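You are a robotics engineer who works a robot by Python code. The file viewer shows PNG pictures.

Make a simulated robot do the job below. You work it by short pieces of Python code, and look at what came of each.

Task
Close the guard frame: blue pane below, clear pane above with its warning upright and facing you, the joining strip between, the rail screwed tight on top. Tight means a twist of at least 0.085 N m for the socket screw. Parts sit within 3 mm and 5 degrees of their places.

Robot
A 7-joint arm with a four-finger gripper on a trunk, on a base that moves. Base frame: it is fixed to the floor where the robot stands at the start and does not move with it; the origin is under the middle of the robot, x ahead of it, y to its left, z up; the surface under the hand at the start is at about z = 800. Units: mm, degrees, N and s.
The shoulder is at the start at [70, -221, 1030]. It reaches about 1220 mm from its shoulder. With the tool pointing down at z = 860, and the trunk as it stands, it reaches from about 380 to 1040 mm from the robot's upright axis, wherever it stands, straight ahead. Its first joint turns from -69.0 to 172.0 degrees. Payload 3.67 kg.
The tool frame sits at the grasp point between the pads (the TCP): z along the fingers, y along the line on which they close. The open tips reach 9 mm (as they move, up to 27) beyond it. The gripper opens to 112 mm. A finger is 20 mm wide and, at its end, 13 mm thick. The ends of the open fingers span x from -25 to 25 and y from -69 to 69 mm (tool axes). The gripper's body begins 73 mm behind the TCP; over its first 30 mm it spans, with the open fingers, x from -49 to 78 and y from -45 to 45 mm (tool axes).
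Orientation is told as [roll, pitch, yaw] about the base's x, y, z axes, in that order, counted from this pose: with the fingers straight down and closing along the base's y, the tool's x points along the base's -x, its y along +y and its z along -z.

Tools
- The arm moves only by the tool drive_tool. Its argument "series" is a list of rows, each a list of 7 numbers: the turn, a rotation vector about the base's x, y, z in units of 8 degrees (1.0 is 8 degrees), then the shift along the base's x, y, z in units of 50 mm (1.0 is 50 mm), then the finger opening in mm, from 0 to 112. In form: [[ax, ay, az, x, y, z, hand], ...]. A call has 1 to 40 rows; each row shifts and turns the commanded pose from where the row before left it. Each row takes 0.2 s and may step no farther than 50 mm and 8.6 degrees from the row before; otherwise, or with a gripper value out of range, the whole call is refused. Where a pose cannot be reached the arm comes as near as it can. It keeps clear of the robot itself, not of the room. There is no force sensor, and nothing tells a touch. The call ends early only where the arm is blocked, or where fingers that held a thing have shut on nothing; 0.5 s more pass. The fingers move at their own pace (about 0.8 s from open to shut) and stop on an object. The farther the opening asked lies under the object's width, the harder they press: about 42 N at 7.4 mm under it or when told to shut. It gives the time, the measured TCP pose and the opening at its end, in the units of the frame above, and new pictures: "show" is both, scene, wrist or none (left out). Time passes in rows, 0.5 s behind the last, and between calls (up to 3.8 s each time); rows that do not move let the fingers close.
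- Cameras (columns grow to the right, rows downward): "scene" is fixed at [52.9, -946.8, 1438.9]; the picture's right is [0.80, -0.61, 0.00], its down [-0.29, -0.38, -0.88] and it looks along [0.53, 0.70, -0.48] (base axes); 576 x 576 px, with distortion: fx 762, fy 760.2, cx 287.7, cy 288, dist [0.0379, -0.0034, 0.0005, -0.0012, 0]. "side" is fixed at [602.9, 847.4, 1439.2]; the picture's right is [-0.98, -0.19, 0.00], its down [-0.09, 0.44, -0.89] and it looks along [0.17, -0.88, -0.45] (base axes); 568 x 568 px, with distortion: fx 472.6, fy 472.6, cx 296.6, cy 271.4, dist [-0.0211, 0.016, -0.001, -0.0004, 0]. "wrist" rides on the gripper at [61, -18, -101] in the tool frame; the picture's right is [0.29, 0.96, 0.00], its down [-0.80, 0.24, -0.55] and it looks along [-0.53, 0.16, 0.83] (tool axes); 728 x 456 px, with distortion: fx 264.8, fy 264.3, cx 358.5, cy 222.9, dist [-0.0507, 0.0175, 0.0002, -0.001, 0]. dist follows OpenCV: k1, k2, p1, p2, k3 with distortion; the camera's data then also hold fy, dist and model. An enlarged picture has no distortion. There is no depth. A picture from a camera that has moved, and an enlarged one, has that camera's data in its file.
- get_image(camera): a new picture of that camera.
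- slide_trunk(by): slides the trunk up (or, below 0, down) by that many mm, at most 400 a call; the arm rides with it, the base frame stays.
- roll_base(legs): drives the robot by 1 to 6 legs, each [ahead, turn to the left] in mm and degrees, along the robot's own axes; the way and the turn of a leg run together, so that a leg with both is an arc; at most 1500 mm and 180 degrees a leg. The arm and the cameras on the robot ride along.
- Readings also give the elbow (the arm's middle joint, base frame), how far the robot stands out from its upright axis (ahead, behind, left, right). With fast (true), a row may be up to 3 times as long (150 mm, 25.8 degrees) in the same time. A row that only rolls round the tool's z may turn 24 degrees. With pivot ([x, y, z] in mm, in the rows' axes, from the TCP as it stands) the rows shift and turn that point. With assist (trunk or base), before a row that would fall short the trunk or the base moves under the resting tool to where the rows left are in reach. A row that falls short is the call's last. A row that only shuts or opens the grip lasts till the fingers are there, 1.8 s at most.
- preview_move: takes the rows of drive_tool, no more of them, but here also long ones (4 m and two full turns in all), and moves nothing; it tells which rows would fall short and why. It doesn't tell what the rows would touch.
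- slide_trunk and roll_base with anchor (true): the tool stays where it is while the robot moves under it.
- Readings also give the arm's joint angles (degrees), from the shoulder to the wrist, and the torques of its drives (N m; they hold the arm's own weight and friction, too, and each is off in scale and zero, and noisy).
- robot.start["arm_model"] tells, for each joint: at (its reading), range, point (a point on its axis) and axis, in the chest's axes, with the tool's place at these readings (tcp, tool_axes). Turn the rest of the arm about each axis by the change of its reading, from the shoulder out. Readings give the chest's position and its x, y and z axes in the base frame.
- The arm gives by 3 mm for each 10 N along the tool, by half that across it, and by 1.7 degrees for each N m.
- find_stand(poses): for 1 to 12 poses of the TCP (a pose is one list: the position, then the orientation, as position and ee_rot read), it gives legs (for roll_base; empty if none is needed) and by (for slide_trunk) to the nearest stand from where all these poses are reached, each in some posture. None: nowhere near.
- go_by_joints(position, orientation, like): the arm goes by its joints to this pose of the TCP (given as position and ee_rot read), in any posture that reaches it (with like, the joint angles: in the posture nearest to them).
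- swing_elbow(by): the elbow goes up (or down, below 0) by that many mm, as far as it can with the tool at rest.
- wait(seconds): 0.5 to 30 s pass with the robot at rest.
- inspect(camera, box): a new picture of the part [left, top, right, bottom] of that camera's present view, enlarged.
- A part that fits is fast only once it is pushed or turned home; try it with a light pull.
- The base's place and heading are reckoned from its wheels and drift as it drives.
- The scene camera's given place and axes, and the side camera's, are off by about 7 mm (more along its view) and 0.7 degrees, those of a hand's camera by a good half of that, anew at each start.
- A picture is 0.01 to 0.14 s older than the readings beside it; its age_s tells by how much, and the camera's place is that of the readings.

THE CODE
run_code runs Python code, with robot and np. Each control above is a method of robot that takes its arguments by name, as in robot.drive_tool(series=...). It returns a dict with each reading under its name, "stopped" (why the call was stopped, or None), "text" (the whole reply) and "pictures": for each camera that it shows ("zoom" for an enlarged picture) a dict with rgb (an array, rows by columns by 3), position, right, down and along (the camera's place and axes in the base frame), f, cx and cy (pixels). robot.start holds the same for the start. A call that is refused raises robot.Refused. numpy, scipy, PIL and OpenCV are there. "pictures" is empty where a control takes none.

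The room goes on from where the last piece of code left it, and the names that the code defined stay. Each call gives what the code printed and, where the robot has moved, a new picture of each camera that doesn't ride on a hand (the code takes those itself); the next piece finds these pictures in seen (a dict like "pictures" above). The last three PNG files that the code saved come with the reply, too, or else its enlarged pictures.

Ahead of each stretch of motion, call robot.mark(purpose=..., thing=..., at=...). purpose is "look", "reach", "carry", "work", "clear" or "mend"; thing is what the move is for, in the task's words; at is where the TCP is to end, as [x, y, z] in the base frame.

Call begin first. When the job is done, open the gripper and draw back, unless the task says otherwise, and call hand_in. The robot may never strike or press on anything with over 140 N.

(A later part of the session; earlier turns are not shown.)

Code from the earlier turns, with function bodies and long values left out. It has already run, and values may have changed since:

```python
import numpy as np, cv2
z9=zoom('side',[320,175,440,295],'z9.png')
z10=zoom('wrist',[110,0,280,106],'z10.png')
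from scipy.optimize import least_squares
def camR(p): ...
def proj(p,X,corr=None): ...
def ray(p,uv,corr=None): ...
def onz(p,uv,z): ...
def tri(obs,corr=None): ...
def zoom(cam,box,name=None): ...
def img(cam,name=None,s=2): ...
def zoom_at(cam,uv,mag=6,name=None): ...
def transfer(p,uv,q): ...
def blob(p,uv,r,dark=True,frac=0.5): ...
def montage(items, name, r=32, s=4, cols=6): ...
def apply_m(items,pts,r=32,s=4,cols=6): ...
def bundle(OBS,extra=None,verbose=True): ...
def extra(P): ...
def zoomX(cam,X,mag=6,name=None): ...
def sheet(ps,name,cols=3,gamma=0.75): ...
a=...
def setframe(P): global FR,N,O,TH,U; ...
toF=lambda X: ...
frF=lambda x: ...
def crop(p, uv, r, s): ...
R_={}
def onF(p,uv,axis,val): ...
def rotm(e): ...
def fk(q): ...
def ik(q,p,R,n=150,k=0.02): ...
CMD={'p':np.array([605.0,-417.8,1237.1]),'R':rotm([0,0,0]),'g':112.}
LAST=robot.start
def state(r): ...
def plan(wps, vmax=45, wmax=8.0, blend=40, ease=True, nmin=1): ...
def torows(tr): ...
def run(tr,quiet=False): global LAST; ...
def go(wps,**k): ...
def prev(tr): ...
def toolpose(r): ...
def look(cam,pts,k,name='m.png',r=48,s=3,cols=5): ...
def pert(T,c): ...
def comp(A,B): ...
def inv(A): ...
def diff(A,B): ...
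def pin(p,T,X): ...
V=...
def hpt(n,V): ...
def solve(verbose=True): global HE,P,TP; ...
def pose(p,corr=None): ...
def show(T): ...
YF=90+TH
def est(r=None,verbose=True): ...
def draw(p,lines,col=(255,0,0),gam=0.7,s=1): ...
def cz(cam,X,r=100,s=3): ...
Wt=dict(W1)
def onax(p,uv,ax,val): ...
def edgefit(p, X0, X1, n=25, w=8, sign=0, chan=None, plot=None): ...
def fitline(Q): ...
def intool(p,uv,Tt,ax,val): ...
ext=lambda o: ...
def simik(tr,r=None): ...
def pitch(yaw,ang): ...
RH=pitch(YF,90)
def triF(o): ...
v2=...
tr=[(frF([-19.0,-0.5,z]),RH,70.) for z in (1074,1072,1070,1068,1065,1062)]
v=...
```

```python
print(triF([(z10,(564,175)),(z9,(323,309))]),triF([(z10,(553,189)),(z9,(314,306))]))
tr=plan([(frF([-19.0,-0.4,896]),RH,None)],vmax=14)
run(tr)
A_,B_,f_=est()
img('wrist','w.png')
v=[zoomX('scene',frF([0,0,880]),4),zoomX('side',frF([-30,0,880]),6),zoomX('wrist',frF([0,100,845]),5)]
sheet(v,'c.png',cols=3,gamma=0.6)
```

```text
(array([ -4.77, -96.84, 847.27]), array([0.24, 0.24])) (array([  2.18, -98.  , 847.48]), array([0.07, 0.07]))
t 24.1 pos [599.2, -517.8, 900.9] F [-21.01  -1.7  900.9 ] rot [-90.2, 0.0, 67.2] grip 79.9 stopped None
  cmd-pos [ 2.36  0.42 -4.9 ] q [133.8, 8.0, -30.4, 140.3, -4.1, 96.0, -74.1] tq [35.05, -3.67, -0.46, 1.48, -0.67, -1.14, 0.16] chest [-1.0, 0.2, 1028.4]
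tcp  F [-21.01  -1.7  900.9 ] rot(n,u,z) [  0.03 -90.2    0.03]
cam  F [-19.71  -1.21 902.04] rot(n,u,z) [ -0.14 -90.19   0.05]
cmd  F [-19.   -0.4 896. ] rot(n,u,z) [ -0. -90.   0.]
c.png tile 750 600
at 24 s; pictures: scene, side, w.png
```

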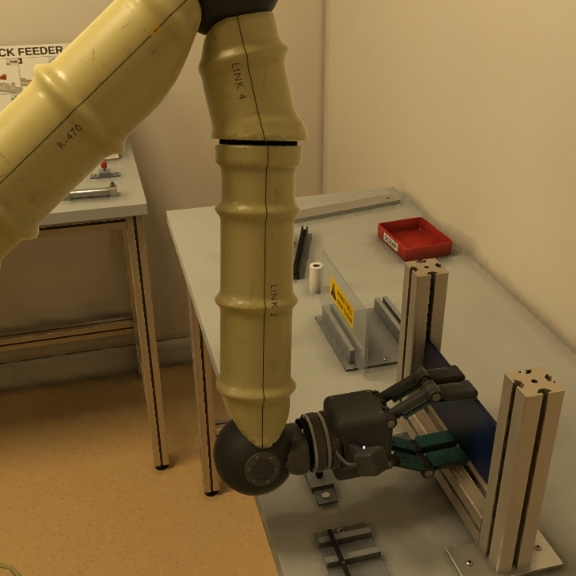

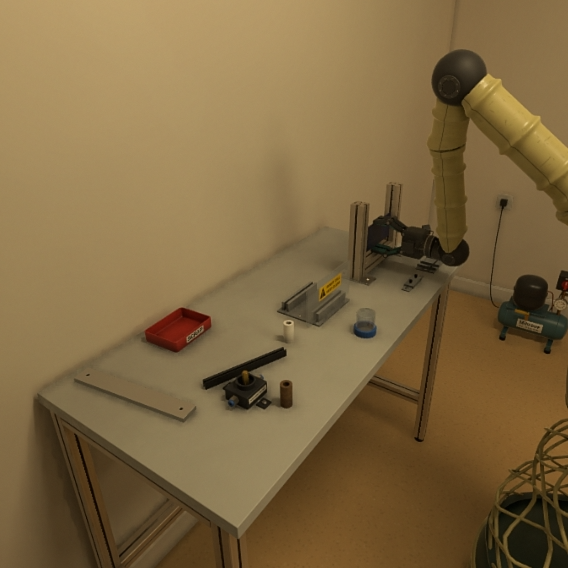

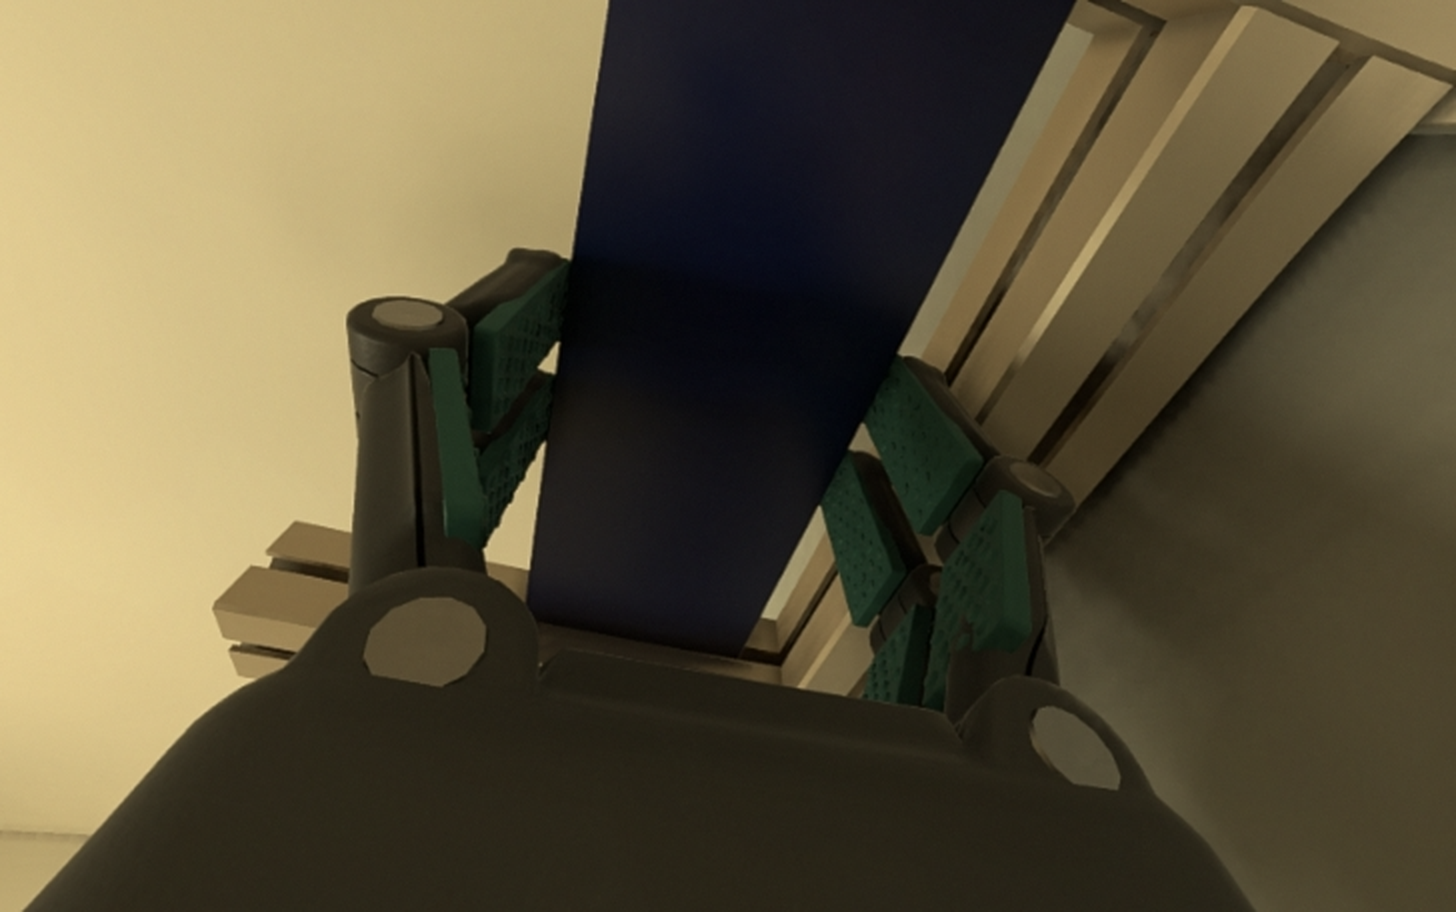

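```python
robot.mark(purpose='clear',thing='blue pane',at=frF([-31,-0.4,909]).tolist())
tr=[(frF([-19,-0.2,902]),RH,70.),(frF([-19,-0.2,904]),RH,84.),(frF([-19.5,-0.2,906]),RH,88.),(frF([-22,-0.2,907]),RH,88.),(frF([-26,-0.2,908]),RH,88.),(frF([-31,-0.2,909]),RH,88.)]
prev(tr);run(tr)
A_,B_,f_=est()
img('wrist','w.png')
v=[zoomX('scene',frF([0,0,880]),4),zoomX('side',frF([-30,0,880]),6)]
sheet(v,'c.png',cols=3,gamma=0.6)
```

```text
every row is in reach
t 25.8 pos [590.5, -512.0, 909.4] F [-31.28   0.27 909.4 ] rot [-89.7, 0.1, 67.2] grip 87.5 stopped None
  cmd-pos [ 0.08 -0.54 -0.4 ] q [135.2, 7.2, -31.1, 142.2, -4.6, 95.9, -73.7] tq [43.79, -4.77, -2.12, -0.2, 0.52, 1.54, -0.02] chest [-0.3, -0.9, 1028.4]
tcp  F [-31.28   0.27 909.4 ] rot(n,u,z) [ -0.05 -89.7    0.11]
cam  F [-31.39   0.19 910.19] rot(n,u,z) [  0.03 -89.79  -0.02]
cmd  F [-31.   -0.2 909. ] rot(n,u,z) [ -0. -90.   0.]
c.png tile 600 600
at 26 s; pictures: scene, side, w.png, c.png
```

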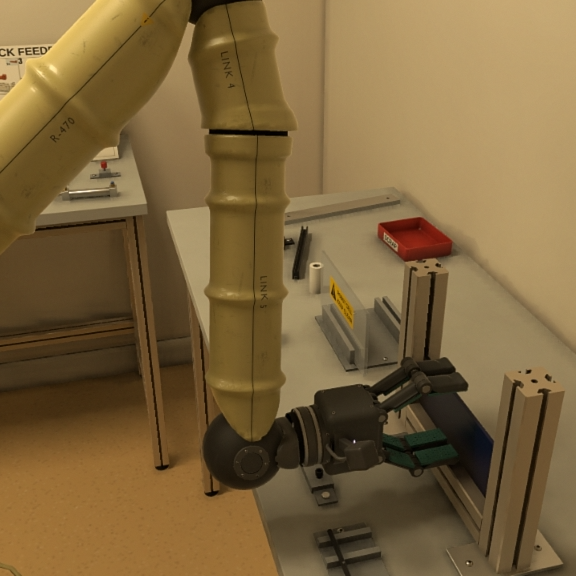

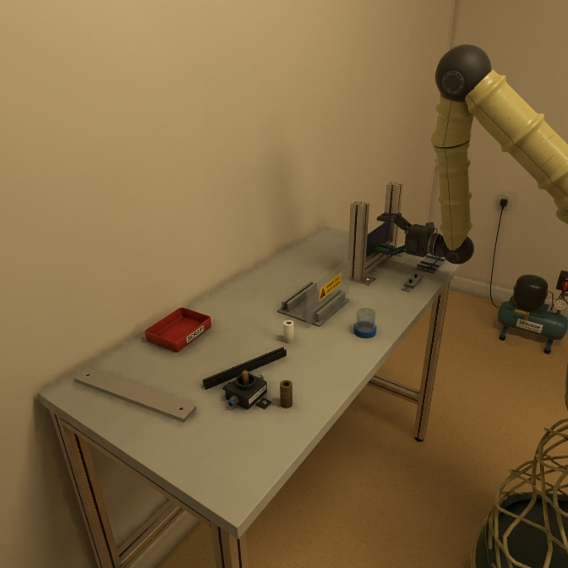

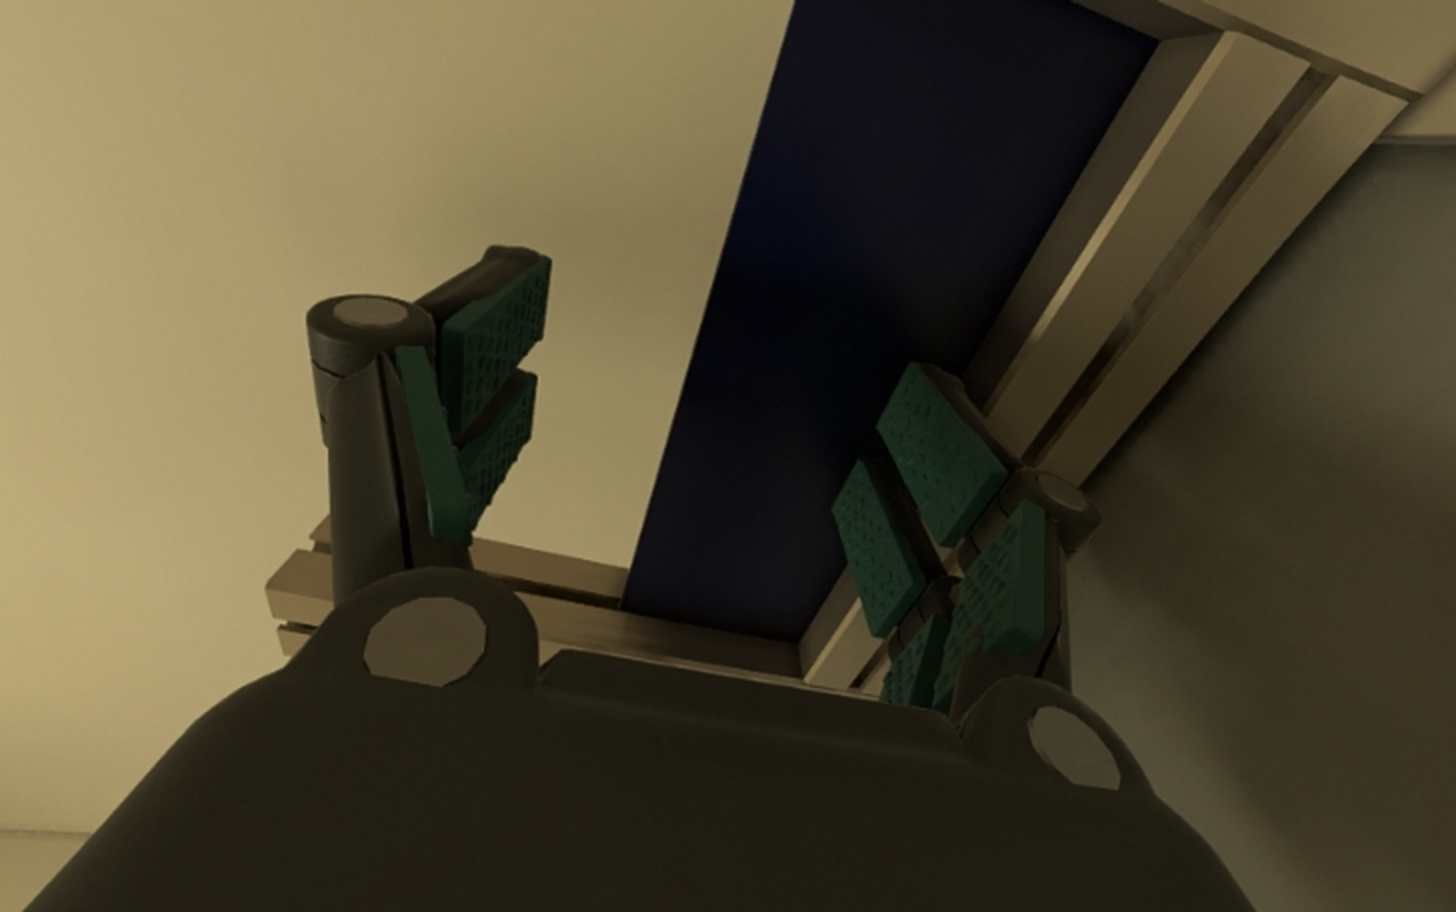

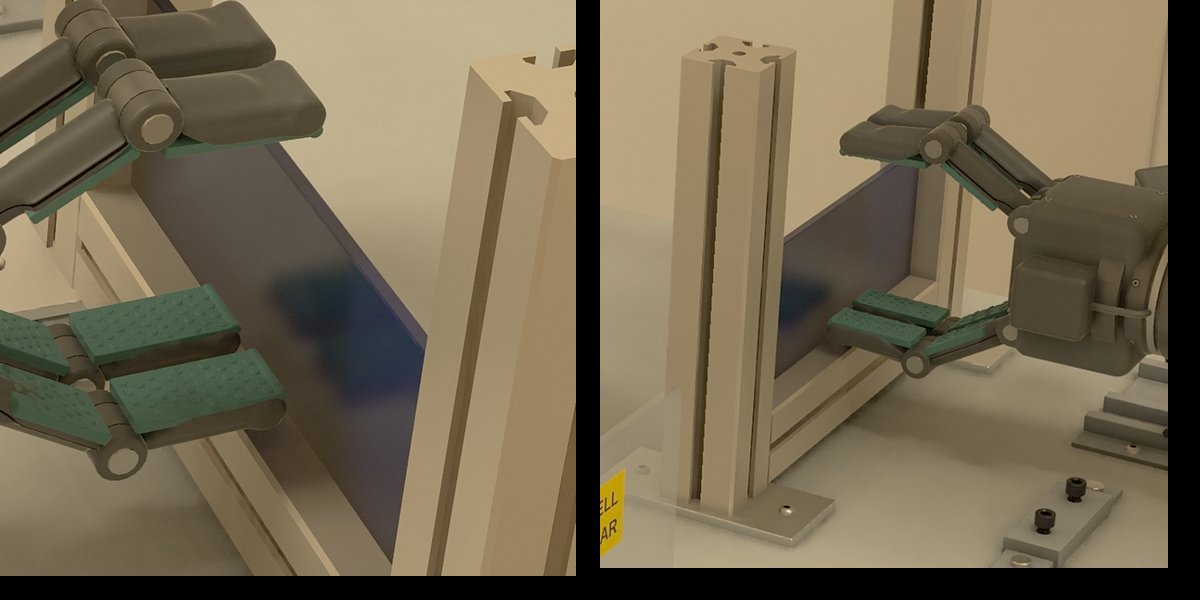

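```python
def edgeF(p,x0,x1,axis,val,**k):
    e=edgefit(p,frF(x0),frF(x1),**k);Q=np.array([onF(p,uv,axis,val) for uv in e]);c,d,r=fitline(Q)
    return c+d*(-100-c[1])/d[1],c+d*(100-c[1])/d[1],r
print('scene back edge',edgeF(v[0],[1.9,-45,917],[1.9,30,917],0,1.9,w=14))
print('side back edge',edgeF(v[1],[1.9,-80,917],[1.9,50,917],0,1.9,w=8))
wz=zoom('wrist',[200,0,564,330])
print('wrist front edge',edgeF(wz,[-1.9,-80,917],[-1.9,80,917],0,-1.9,w=14))
print('filter', onz(a[3],(237,232),802),onz(a[3],(222,199),803),onz(a[3],(177,268),800),onz(a[3],(103,258),815))
sc=np.mean([R_[k] for k in('st near L top','st near R top','st far L top','st far R top')],0)
sd=R_['st far L top']+R_['st far R top']-R_['st near L top']-R_['st near R top'];sy=np.degrees(np.arctan2(sd[1],sd[0]));print(sc,sy,np.linalg.norm(sd)/2)
tr=plan([(frF([-31,0,990]),RH,70),(frF([-10,10,1100]),pitch(YF,84),50),(frF([40,330,1080]),pitch(82,55),36),(frF([20,500,1010]),pitch(88,20),32),(np.r_[sc[:2],880],[0,0,sy],30)],vmax=48,wmax=8.3)
prev(tr);simik(tr)
```

```text
scene back edge (array([   1.9 , -100.  ,  917.55]), array([  1.9 , 100.  , 917.68]), np.float64(7.266060481523735e-14))
side back edge (array([   1.9 , -100.  ,  917.18]), array([  1.9 , 100.  , 917.17]), np.float64(2.1073714290760385e-13))
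wrist front edge (array([  -1.9 , -100.  ,  917.71]), array([ -1.9 , 100.  , 917.77]), np.float64(0.02487629204553424))
filter [881.24 115.71 802.  ] [891.92 137.38 803.  ] [851.76 109.73 800.  ] [818.97 105.48 815.  ]
[860.48  70.66 817.88] 46.39803595138817 197.65420221510732
every row is in reach
0 [-31.  -0. 927.] [138.   6. -32. 143.  -5.  94. -73.] 0.0
1 [-31.   0. 964.] [143.   4. -34. 144.  -7.  90. -73.] 0.0
2 [ -27.    2. 1010.] [149.   0. -36. 144.  -9.  82. -71.] 0.0
3 [ -19.    6. 1055.] [156.  -4. -37. 143. -12.  71. -69.] 0.0
4 [ -10.   19. 1090.] [160.  -7. -36. 141. -14.  61. -67.] 0.0
5 [  -3.   56. 1097.] [162. -10. -33. 139. -15.  53. -65.] 0.0
6 [   4.  102. 1094.] [163. -13. -29. 138. -15.  46. -63.] 0.0
7 [  11.  147. 1091.] [164. -14. -25. 135. -16.  39. -61.] 0.0
8 [  19.  193. 1089.] [165. -15. -20. 132. -17.  32. -60.] 0.0
9 [  26.  239. 1086.] [166. -15. -16. 129. -18.  25. -58.] 0.0
10 [  33.  284. 1083.] [165. -14. -11. 125. -19.  17. -57.] 0.0
11 [  37.  328. 1077.] [164. -12.  -7. 121. -20.  11. -57.] 0.0
12 [  36.  368. 1064.] [163.  -9.  -1. 116. -22.  -1. -57.] 0.0
13 [  31.  406. 1049.] [160.  -6.   4. 111. -22. -12. -58.] 0.0
14 [  27.  445. 1033.] [157.  -3.   9. 105. -21. -22. -59.] 0.0
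15 [  22.  482. 1017.] [152.  -2.  14.  98. -20. -33. -61.] 0.0
16 [ 17. 513. 997.] [149.  -4.  15.  94. -17. -39. -58.] 0.0
17 [ 12. 538. 975.] [146.  -7.  15.  90. -13. -42. -52.] 0.0
18 [  7. 563. 952.] [143.  -9.  15.  87. -10. -46. -46.] 0.0
19 [  2. 588. 930.] [139. -11.  15.  83.  -7. -49. -40.] 0.0
20 [ -3. 612. 907.] [136. -13.  14.  79.  -4. -53. -33.] 0.0
21 [ -7. 632. 889.] [133. -14.  14.  75.  -2. -55. -28.] 0.0
22 [ -9. 642. 880.] [132. -15.  14.  73.  -1. -57. -25.] 0.0
at 26 s; pictures: scene, side, 188_zoom.png
```

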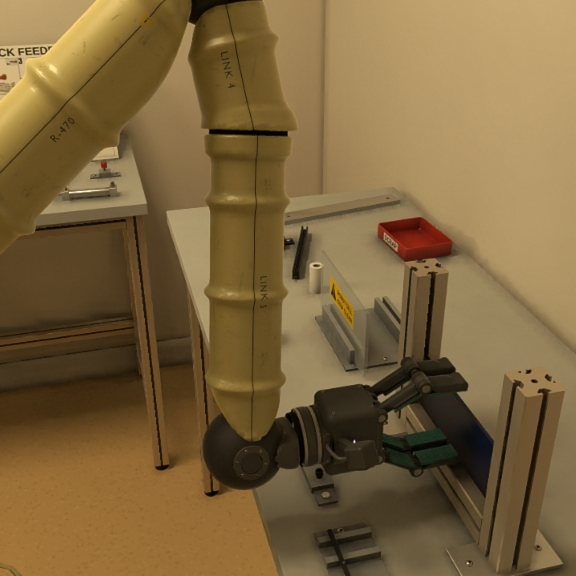

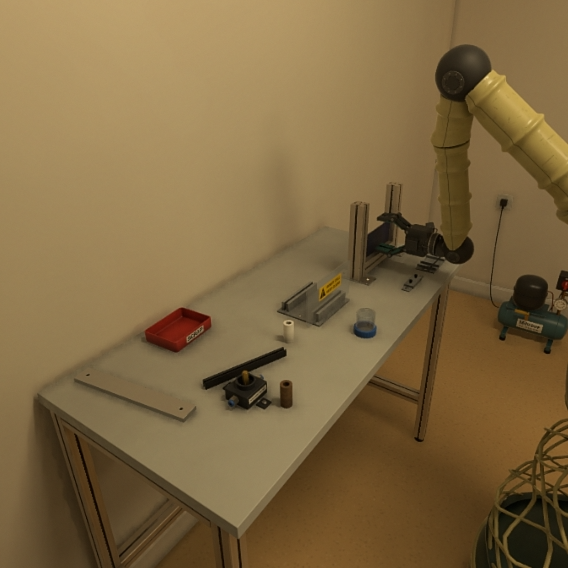

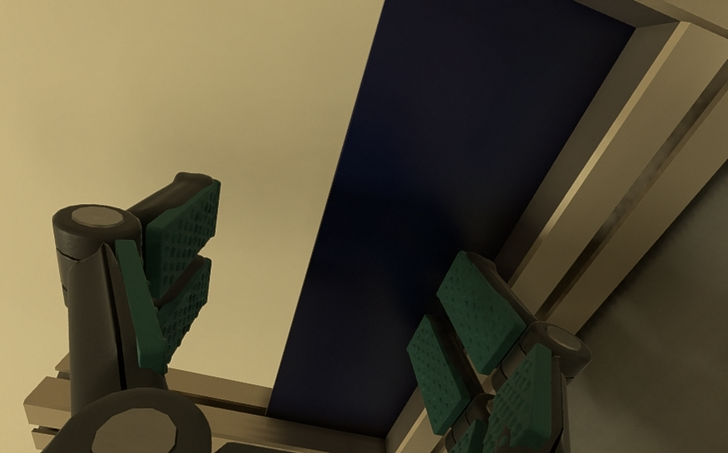

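```python
robot.mark(purpose='reach',thing='joining strip',at=[float(sc[0]),float(sc[1]),829.5])
tr=plan([(frF([-31,0,990]),RH,70),(frF([-10,10,1112]),pitch(YF,84),50),(frF([40,330,1085]),pitch(82,55),36),(frF([20,500,1010]),pitch(86,20),30),(np.r_[sc[:2],880],[0,0,sy],25),(np.r_[sc[:2],858],None,25)],vmax=48,wmax=8.3)
prev(tr);run(tr)
A_,B_,f_=est()
Wp=img('wrist','w.png')
v=[zoomX('scene',np.r_[sc[:2],850],6),zoomX('side',np.r_[sc[:2],850],6)]
sheet(v,'c.png',cols=3,gamma=0.6)
```

```text
every row is in reach
t 30.8 pos [860.9, 71.6, 858.8] F [ -8.63 643.07 858.8 ] rot [0.1, -0.1, 46.3] grip 25.6 stopped None
  cmd-pos [-0.42 -0.94 -0.8 ] q [129.9, -13.3, 16.3, 73.7, -5.0, -55.1, -22.9] tq [66.41, 10.29, 2.31, -11.8, 0.12, 0.0, 0.0] chest [0.1, -0.7, 1028.5]
tcp  F [ -8.63 643.07 858.8 ] rot(n,u,z) [  0.12   0.08 -20.86]
cam  F [ -8.9  642.05 858.67] rot(n,u,z) [  0.04  -0.03 -20.86]
cmd  F [ -8.64 642.03 858.  ] rot(n,u,z) [  0.     0.   -20.76]
c.png tile 600 600
at 31 s; pictures: scene, side, w.png, c.png
```

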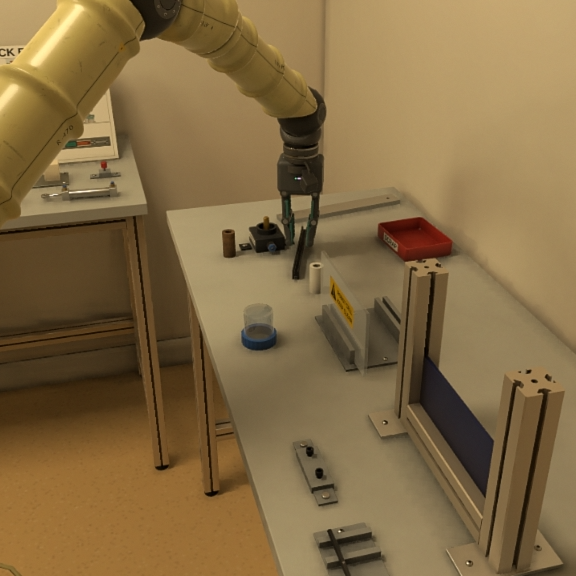

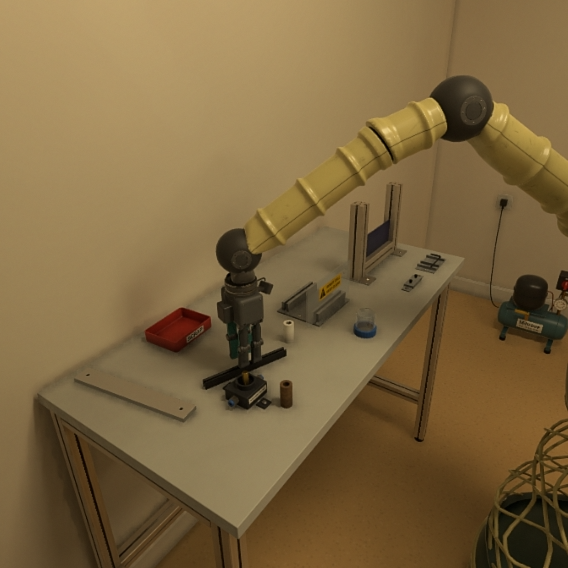

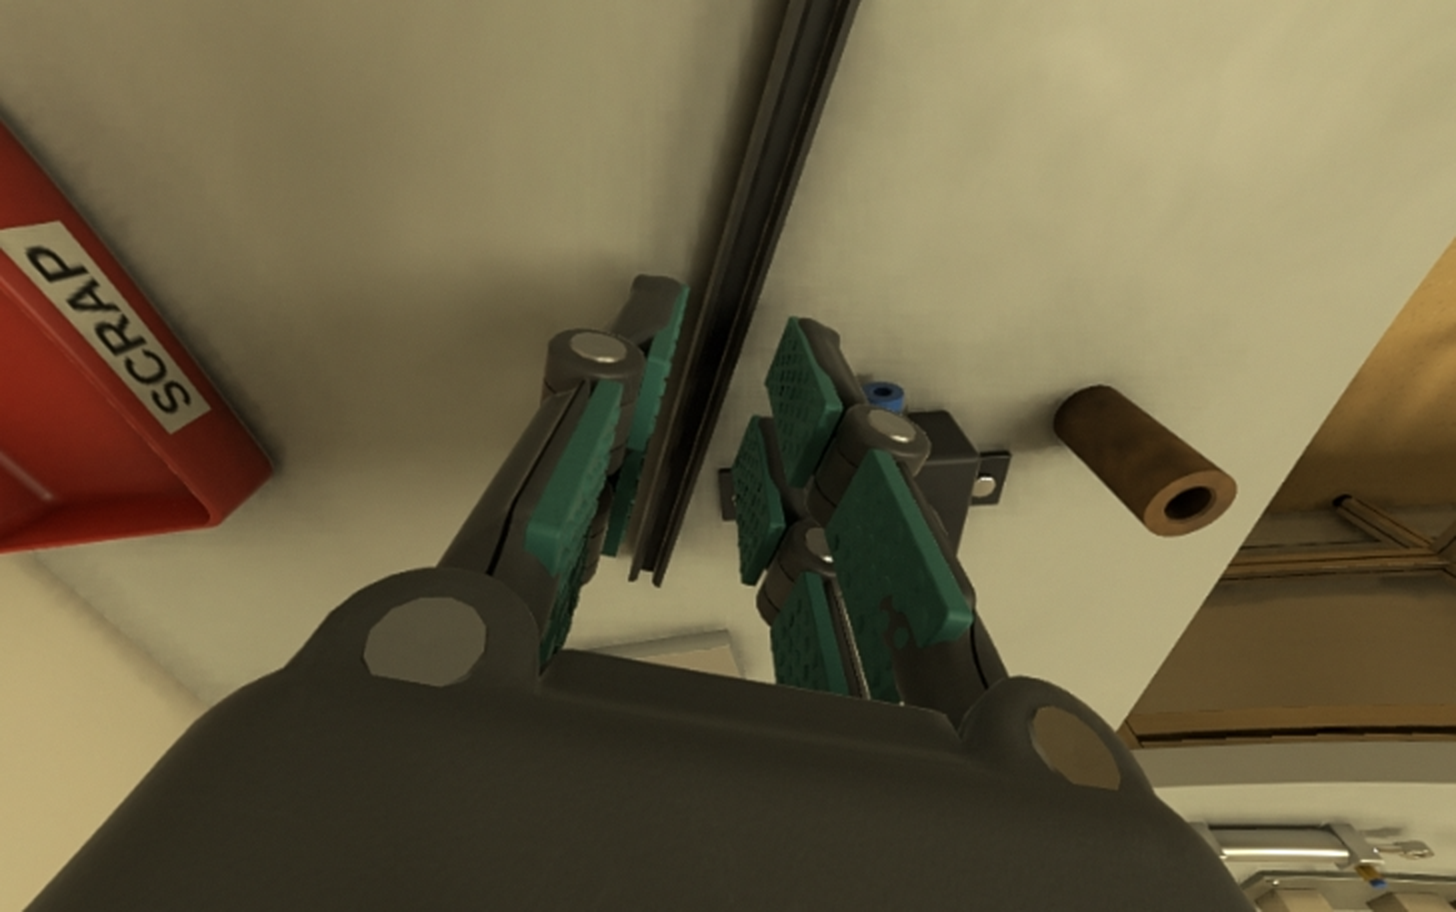

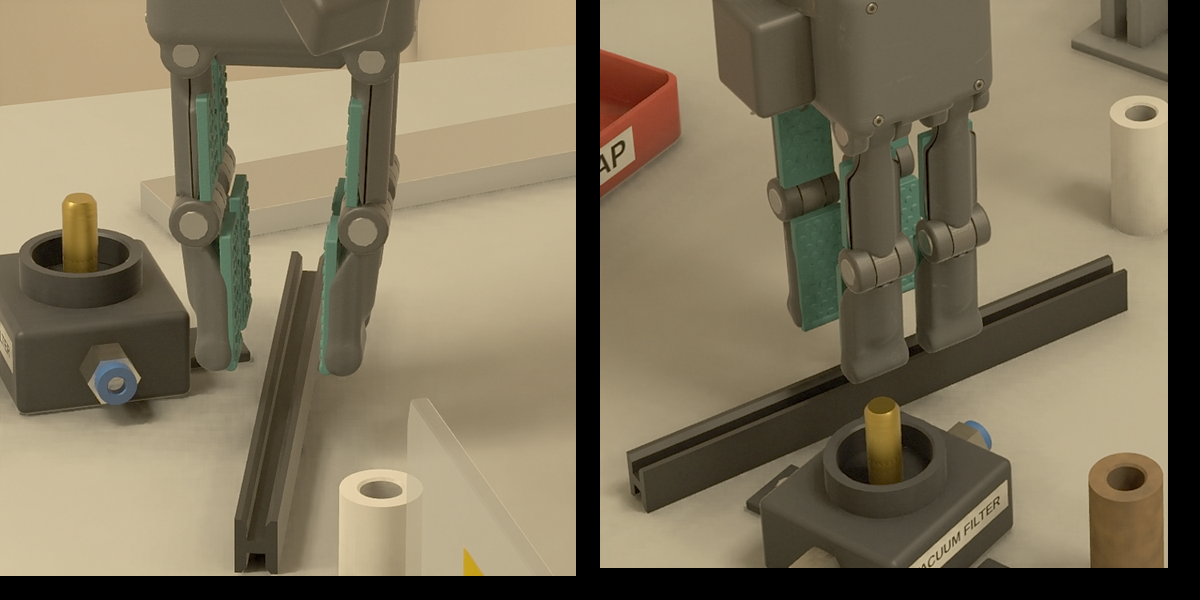

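```python
def handpose(obs,T0=None):
    T0=T0 or pert(A_,np.r_[A_[1].T@diff(A_,B_)[:3]/2,A_[1].T@diff(A_,B_)[3:]/2])
    def res(x):
        t=pert(T0,x);return np.concatenate([(proj(p,t[0]+t[1]@hpt(n,V))-uv)/0.7 for n,p,uv in obs]+[x[:3]/3,x[3:]/0.08])
    s=least_squares(res,np.zeros(6));T_=pert(T0,s.x);print('hand',show(T_),'res',np.abs(s.fun[:-6]).max()*.7);return T_
Th=handpose([('P++',v[0],(185,53.5)),('P+-',v[0],(371,61.5)),('S-+1',v[1],(271,8)),('S-+2',v[1],(278,120)),('S++2',v[1],(378.5,85))])
print('strip centre in tool',Th[1].T@(sc-Th[0]))
print(onax(Wt,(314.2,289.7),2,40.5),onax(Wt,(330,292.7),2,40.5))
```

```text
hand F [ -8.28 642.73 858.31] rot(n,u,z) [  0.11   0.09 -20.91] res 1.2481260845427187
strip centre in tool [ 0.84  0.02 40.44]
[-97.09  -5.97  40.5 ] [-96.87   6.62  40.5 ]
at 31 s; pictures: none, as the robot has not moved
```

```python
tgt=np.r_[sc[:2],829.2]+CMD['R'][:,0]*1.0
tr=plan([(tgt,None,20)],vmax=14);tr.append((tgt,CMD['R'],2.))
run(tr)
if 11<LAST['grip_width']<14:
    robot.mark(purpose='carry',thing='joining strip',at=frF([0,0,939.6]).tolist())
    tr=[(tgt+[0,0,5],CMD['R'],2.)];c0=dict(CMD);CMD['p']=tr[0][0]
    tr+=plan([(tgt+[0,0,90],None,None),(frF([0,300,1095]),[0,0,YF],None),(frF([0,-0.4,1090]),None,None),(frF([0,-0.4,1064]),None,None)],vmax=38,blend=30);CMD.update(c0)
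    prev(tr);run(tr)
A_,B_,f_=est()
img('wrist','w.png')
v=[cz('scene',frF([0,99,1040]),75,4),cz('scene',frF([0,-99,1040]),100,3),cz('side',frF([0,99,1040]),50,6),cz('side',frF([0,-99,1040]),50,6)]
sheet(v,'c.png',cols=2,gamma=0.5)
```

```text
t 32.3 pos [860.2, 71.3, 828.8] F [ -9.15 642.52 828.8 ] rot [0.2, -0.1, 46.3] grip 13.2 stopped None
  cmd-pos [-0.41 -1.37  0.4 ] q [128.0, -13.6, 15.9, 74.0, -5.2, -53.1, -22.8] tq [66.0, 9.64, 1.04, -12.25, 0.1, -0.08, 0.17] chest [0.1, -0.7, 1028.4]
every row is in reach
t 38.1 pos [620.0, -521.3, 1065.2] F [  -0.48    3.15 1065.2 ] rot [0.1, -0.1, 66.9] grip 13.2 stopped None
  cmd-pos [-0.93 -3.46 -1.2 ] q [169.0, 21.9, -16.6, 103.6, -19.8, -60.4, -78.2] tq [35.73, -13.94, 4.82, -12.4, -0.07, 0.01, 0.16] chest [-0.2, -1.5, 1029.6]
tcp  F [  -0.48    3.15 1065.2 ] rot(n,u,z) [ 0.1   0.1  -0.26]
cam  F [  -0.05    2.24 1064.21] rot(n,u,z) [ 0.08 -0.03 -0.28]
cmd  F [   0.    -0.4 1064. ] rot(n,u,z) [0. 0. 0.]
c.png tile 600 600
at 38 s; pictures: scene, side, w.png, c.png
```

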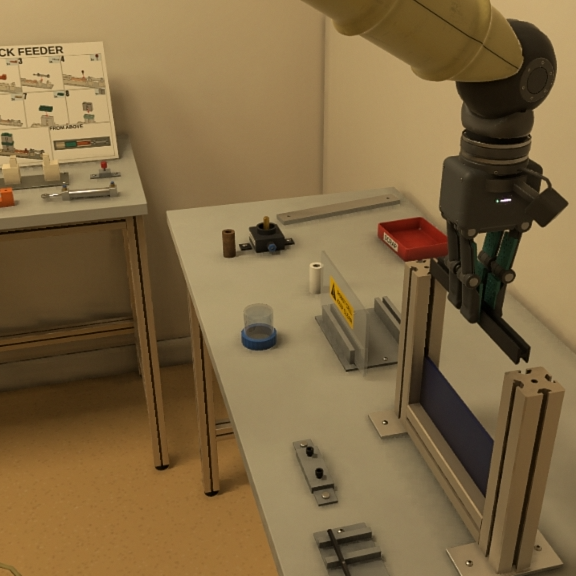

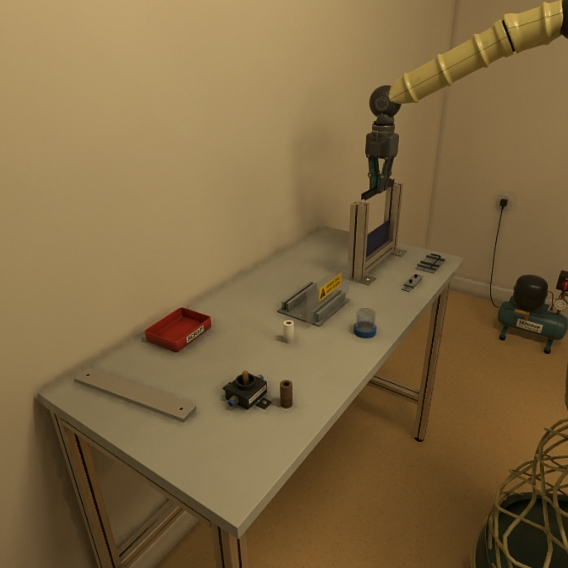

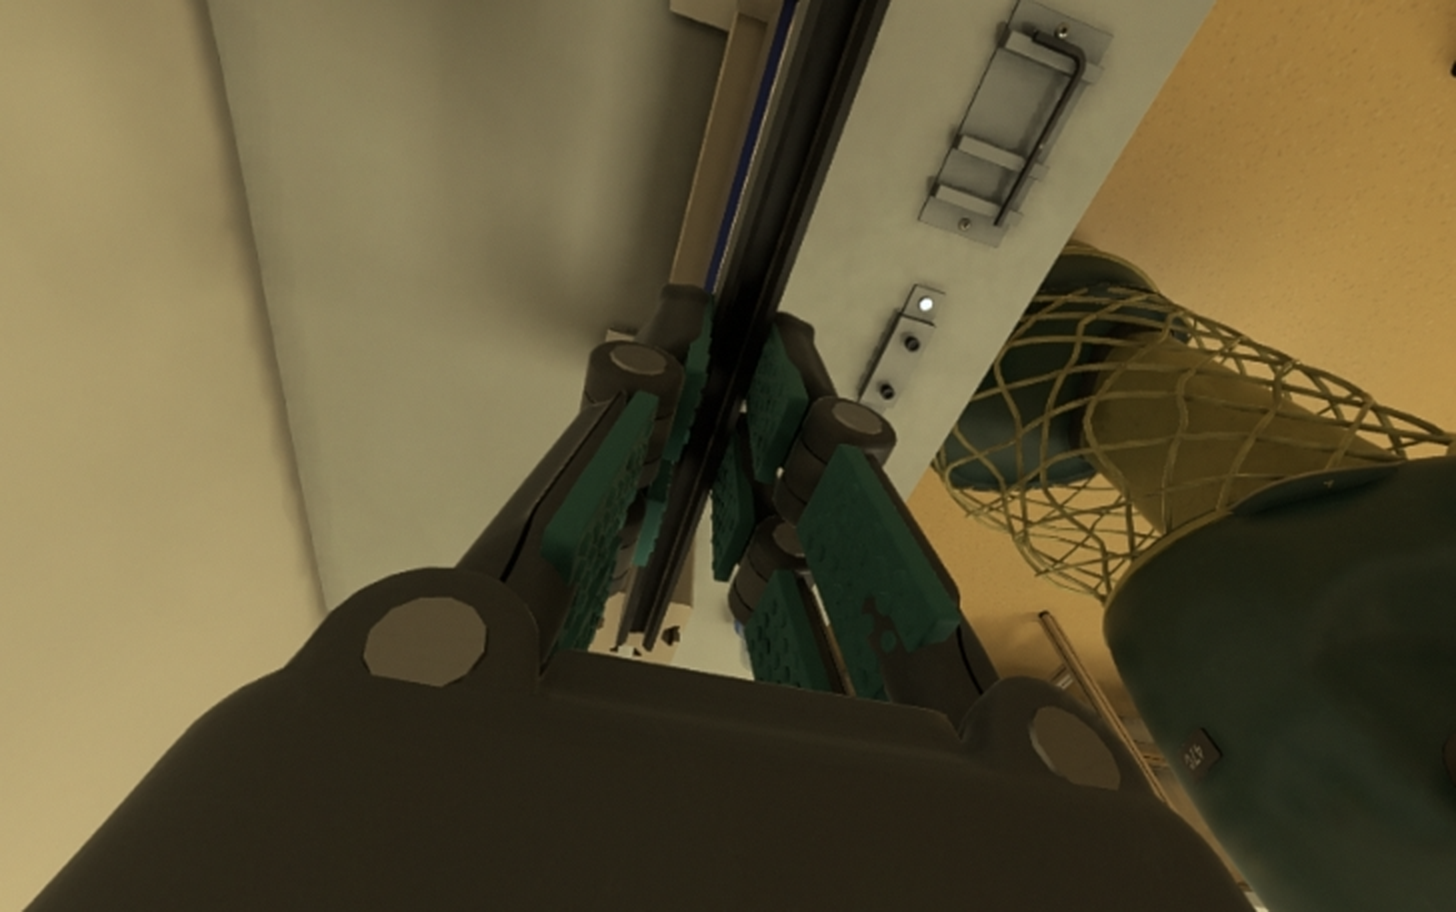

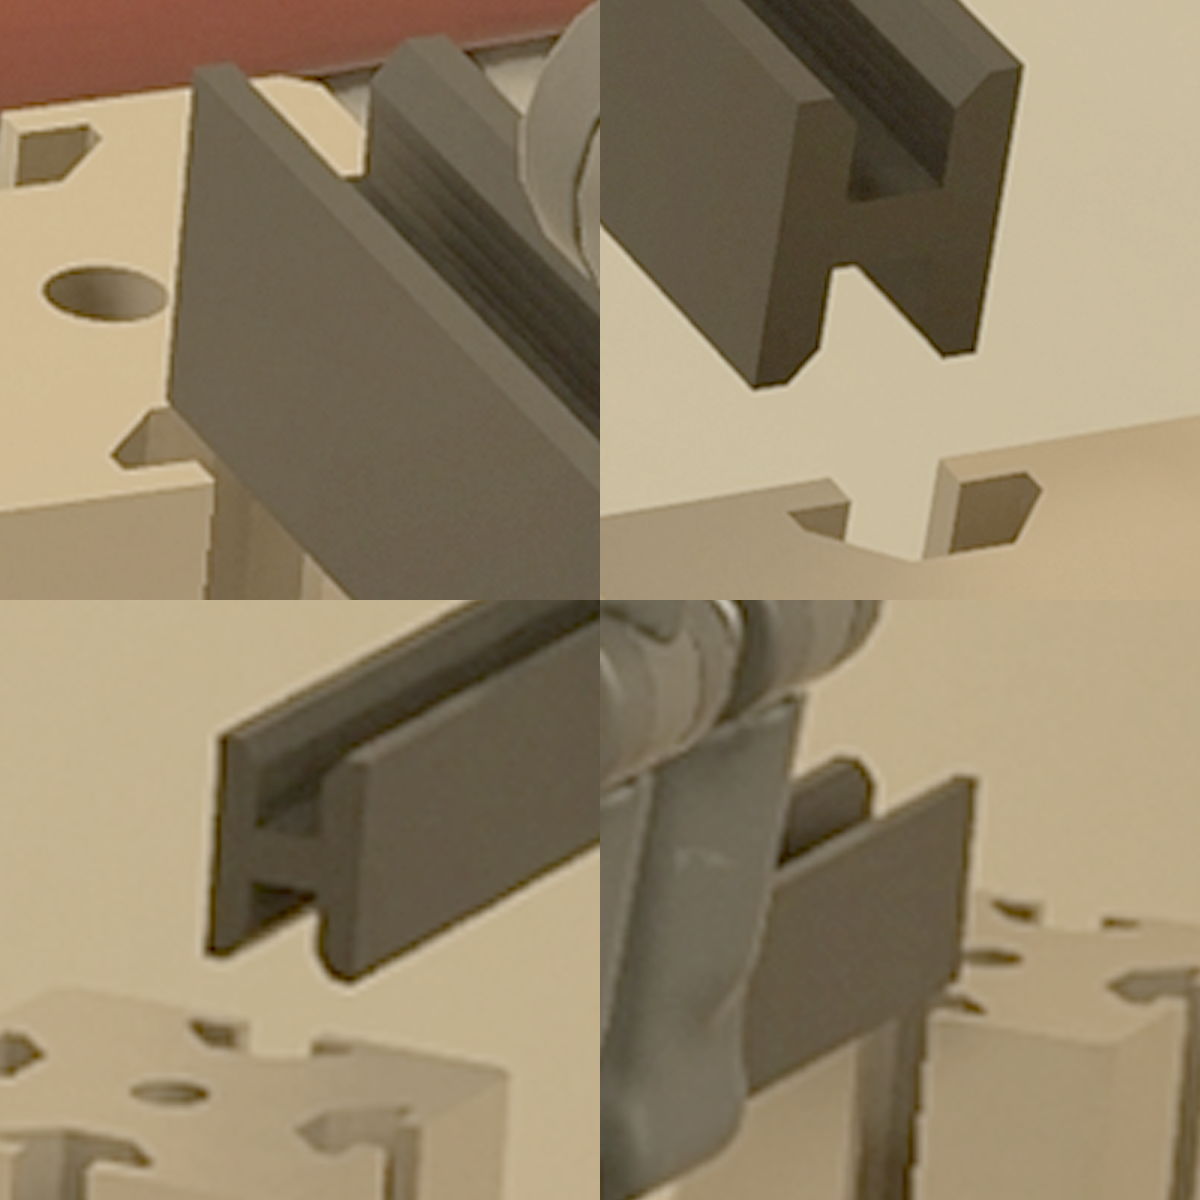

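```python
print('A top front',triF([(v[0],(195,69)),(v[2],(368,162))]))
print('A top back',triF([(v[0],(443,34)),(v[2],(218,134))]))
print('A bot front',triF([(v[0],(168,402)),(v[2],(354,384))]))
print('B top front',triF([(v[1],(199,104)),(v[3],(377,176))]))
print('B top back',triF([(v[1],(423,65)),(v[3],(242,156))]))
print('B bot front',triF([(v[1],(154,390)),(v[3],(359,379))]))
print('groove',[onF(v[1],uv,1,-96.3) for uv in[(246,202),(344,186),(231,268),(218,348),(187,385),(344,358),(376,352)]])
s1_=zoomX('scene',frF([0,20,917]),6);s2_=zoomX('side',frF([0,0,917]),6)
def line3(obs):
    # obs: [(p,edge pts)] -> 3D line in frame coords
    pl=[]
    for p,e in obs:
        c,d,_=fitline(e);t,r1=ray(p,c-50*d);_,r2=ray(p,c+50*d);n_=np.cross(r1,r2)@FR;pl.append((n_,n_@toF(t)))
    return [np.linalg.solve(np.array([pl[0][0],pl[1][0],[0,1,0]]),[pl[0][1],pl[1][1],u]) for u in(-100,100)]
print('blue back top edge',line3([(s1_,edgefit(s1_,frF([1.9,-45,917.4]),frF([1.9,85,917.4]),w=6)),(s2_,edgefit(s2_,frF([1.9,-85,917.4]),frF([1.9,50,917.4]),w=5))]))
```

```text
A top front (array([  -5.84,  100.66, 1052.49]), array([0.01, 0.01]))
A top back (array([   7.08,  100.68, 1052.6 ]), array([0.01, 0.01]))
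A bot front (array([  -5.77,  100.43, 1034.56]), array([0.04, 0.04]))
B top front (array([  -6.74,  -97.28, 1052.31]), array([0.02, 0.02]))
B top back (array([   5.97,  -97.38, 1052.35]), array([0.21, 0.21]))
B bot front (array([  -6.71,  -97.34, 1034.44]), array([0.03, 0.03]))
groove [array([  -2.33,  -96.3 , 1044.81]), array([   3.37,  -96.3 , 1044.79]), array([  -2.57,  -96.3 , 1040.72]), array([  -2.56,  -96.3 , 1035.68]), array([  -4.06,  -96.3 , 1033.62]), array([   5.13,  -96.3 , 1033.65]), array([   7.01,  -96.3 , 1033.69])]
blue back top edge [array([   2.42, -100.  ,  916.91]), array([  2.34, 100.  , 916.99])]
at 38 s; pictures: 215_zoom.png, 217_zoom.png
```

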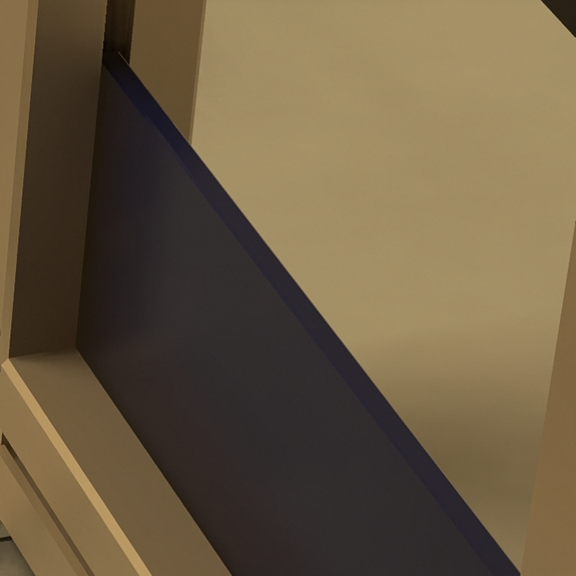

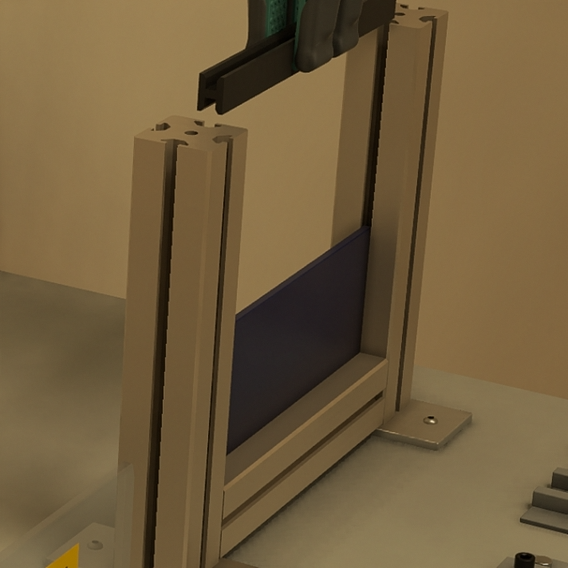

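```python
A_,B_,f_=est()
R1=rotm([0,0,YF+0.25])
tr=[(frF([0.1,-2.0,z]),R1,2.) for z in (1063.5,1062,1060,1058,1055,1050)]
run(tr)
A_,B_,f_=est()
v=[cz('scene',frF([0,99,1030]),75,4),cz('scene',frF([0,-99,1030]),100,3),cz('side',frF([0,99,1030]),50,6),cz('side',frF([0,-99,1030]),50,6)]
sheet(v,'c.png',cols=2,gamma=0.5)
```

```text
tcp  F [  -0.48    3.15 1065.2 ] rot(n,u,z) [ 0.1   0.1  -0.26]
cam  F [  -0.05    2.24 1064.21] rot(n,u,z) [ 0.08 -0.03 -0.28]
cmd  F [   0.    -0.4 1064. ] rot(n,u,z) [0. 0. 0.]
t 40.5 pos [619.2, -526.2, 1050.9] F [   0.68   -1.68 1050.9 ] rot [0.1, 0.0, 67.4] grip 13.2 stopped None
  cmd-pos [-0.66 -0.07 -0.9 ] q [168.4, 22.5, -16.8, 104.2, -20.4, -59.1, -78.5] tq [35.59, -14.47, 4.89, -11.78, 0.1, -0.01, 0.1] chest [-0.2, -1.6, 1029.6]
tcp  F [   0.68   -1.68 1050.9 ] rot(n,u,z) [-0.    0.1   0.24]
cam  F [   1.05   -0.37 1050.72] rot(n,u,z) [ 0.12 -0.12  0.24]
cmd  F [   0.1   -2.  1050. ] rot(n,u,z) [0.   0.   0.25]
c.png tile 600 600
at 41 s; pictures: scene, side, c.png
```

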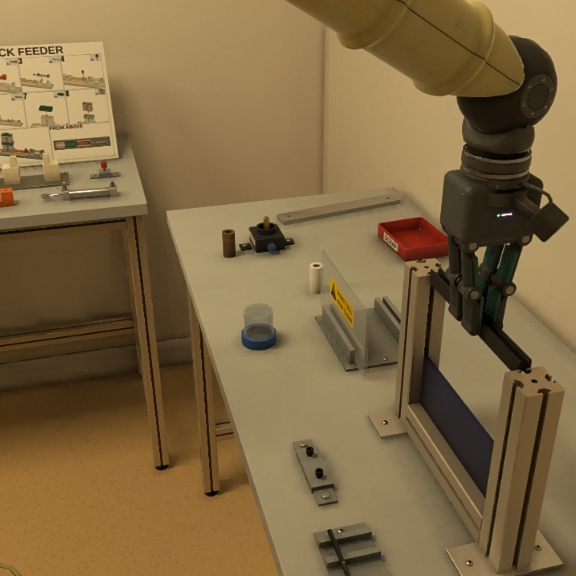

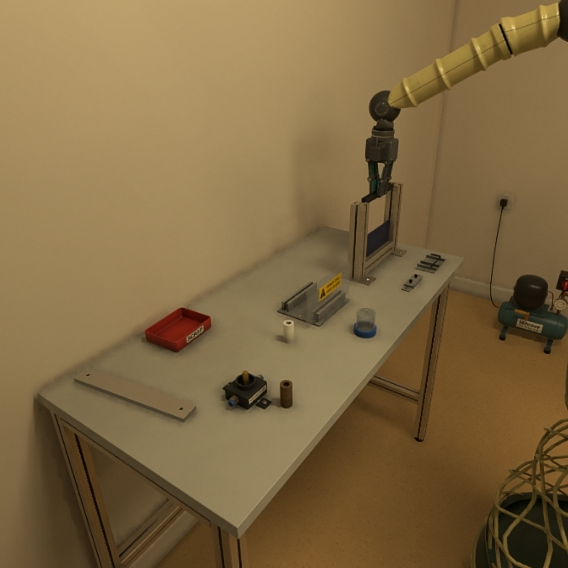

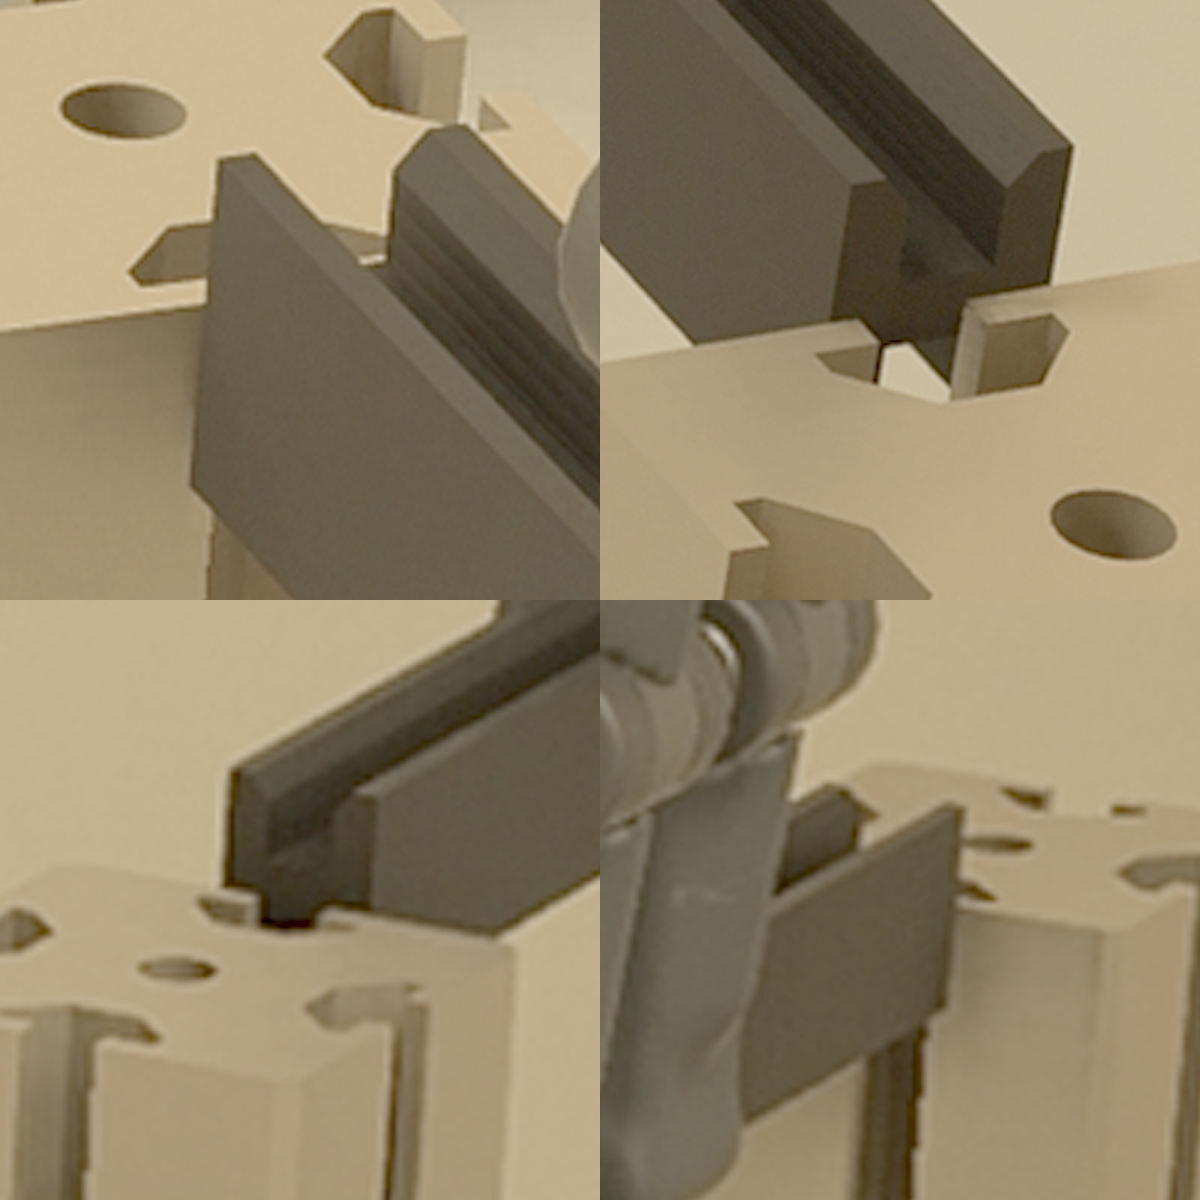

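```python
q_=[triF([(v[0],(219,159)),(v[2],(379,197))])[0],triF([(v[0],(466,124)),(v[2],(231,169))])[0],triF([(v[1],(251,185)),(v[3],(365,205))])[0],triF([(v[1],(474,146)),(v[3],(232,184))])[0]]
print(np.array(q_));cen=np.mean(q_,0);dy=np.degrees(((q_[0]+q_[1])-(q_[2]+q_[3]))[0]/2/198);print(cen,dy)
cF=toF(CMD['p']);nx=cF[0]+0.3-cen[0];ux=cF[1]-cen[1];R1=rotm([0,0,YF+0.25+dy]);zs=cF[2]-(cen[2]-928.0);print(nx,ux,zs)
assert abs(nx)<1.5 and abs(ux)<2.5 and abs(dy)<.5 and abs(zs-939.5)<1.5
tr=plan([(frF([nx,ux,1040]),R1,None),(frF([nx,ux,952]),R1,None)],vmax=16)
tr+=[(frF([nx,ux,zs+d]),R1,2.) for d in (9,6.5,4,2,0,-1.5)]
prev(tr);run(tr)
A_,B_,f_=est()
v=[zoomX('scene',frF([0,20,930]),6),zoomX('side',frF([0,0,940]),6),cz('scene',frF([0,99,922]),75,4),cz('side',frF([0,-99,922]),50,6)]
sheet(v,'c.png',cols=2,gamma=0.5)
```

```text
[[  -5.62   97.84 1039.04]
 [   7.27   97.79 1039.13]
 [  -4.79 -100.05 1038.87]
 [   7.86 -100.27 1038.95]]
[   1.18   -1.17 1039.  ] -0.20614040521290386
-0.7814066225712968 -0.8272001950630217 939.0015853857767
every row is in reach
t 43.5 pos [618.7, -524.0, 939.7] F [ -0.63   0.16 939.7 ] rot [0.1, 0.0, 67.4] grip 13.2 stopped None
  cmd-pos [-0.52 -0.85 -2.2 ] q [161.6, 24.7, -17.4, 109.2, -22.7, -47.2, -76.8] tq [38.97, -11.66, 5.64, -8.92, 0.02, 0.02, 0.16] chest [-0.4, -1.5, 1029.7]
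tcp  F [ -0.63   0.16 939.7 ] rot(n,u,z) [-0.    0.1   0.24]
cam  F [ -0.59   0.52 940.15] rot(n,u,z) [ 0.14 -0.09  0.27]
cmd  F [ -0.78  -0.83 937.5 ] rot(n,u,z) [0.   0.   0.04]
c.png tile 600 600
at 44 s; pictures: scene, side, c.png
```

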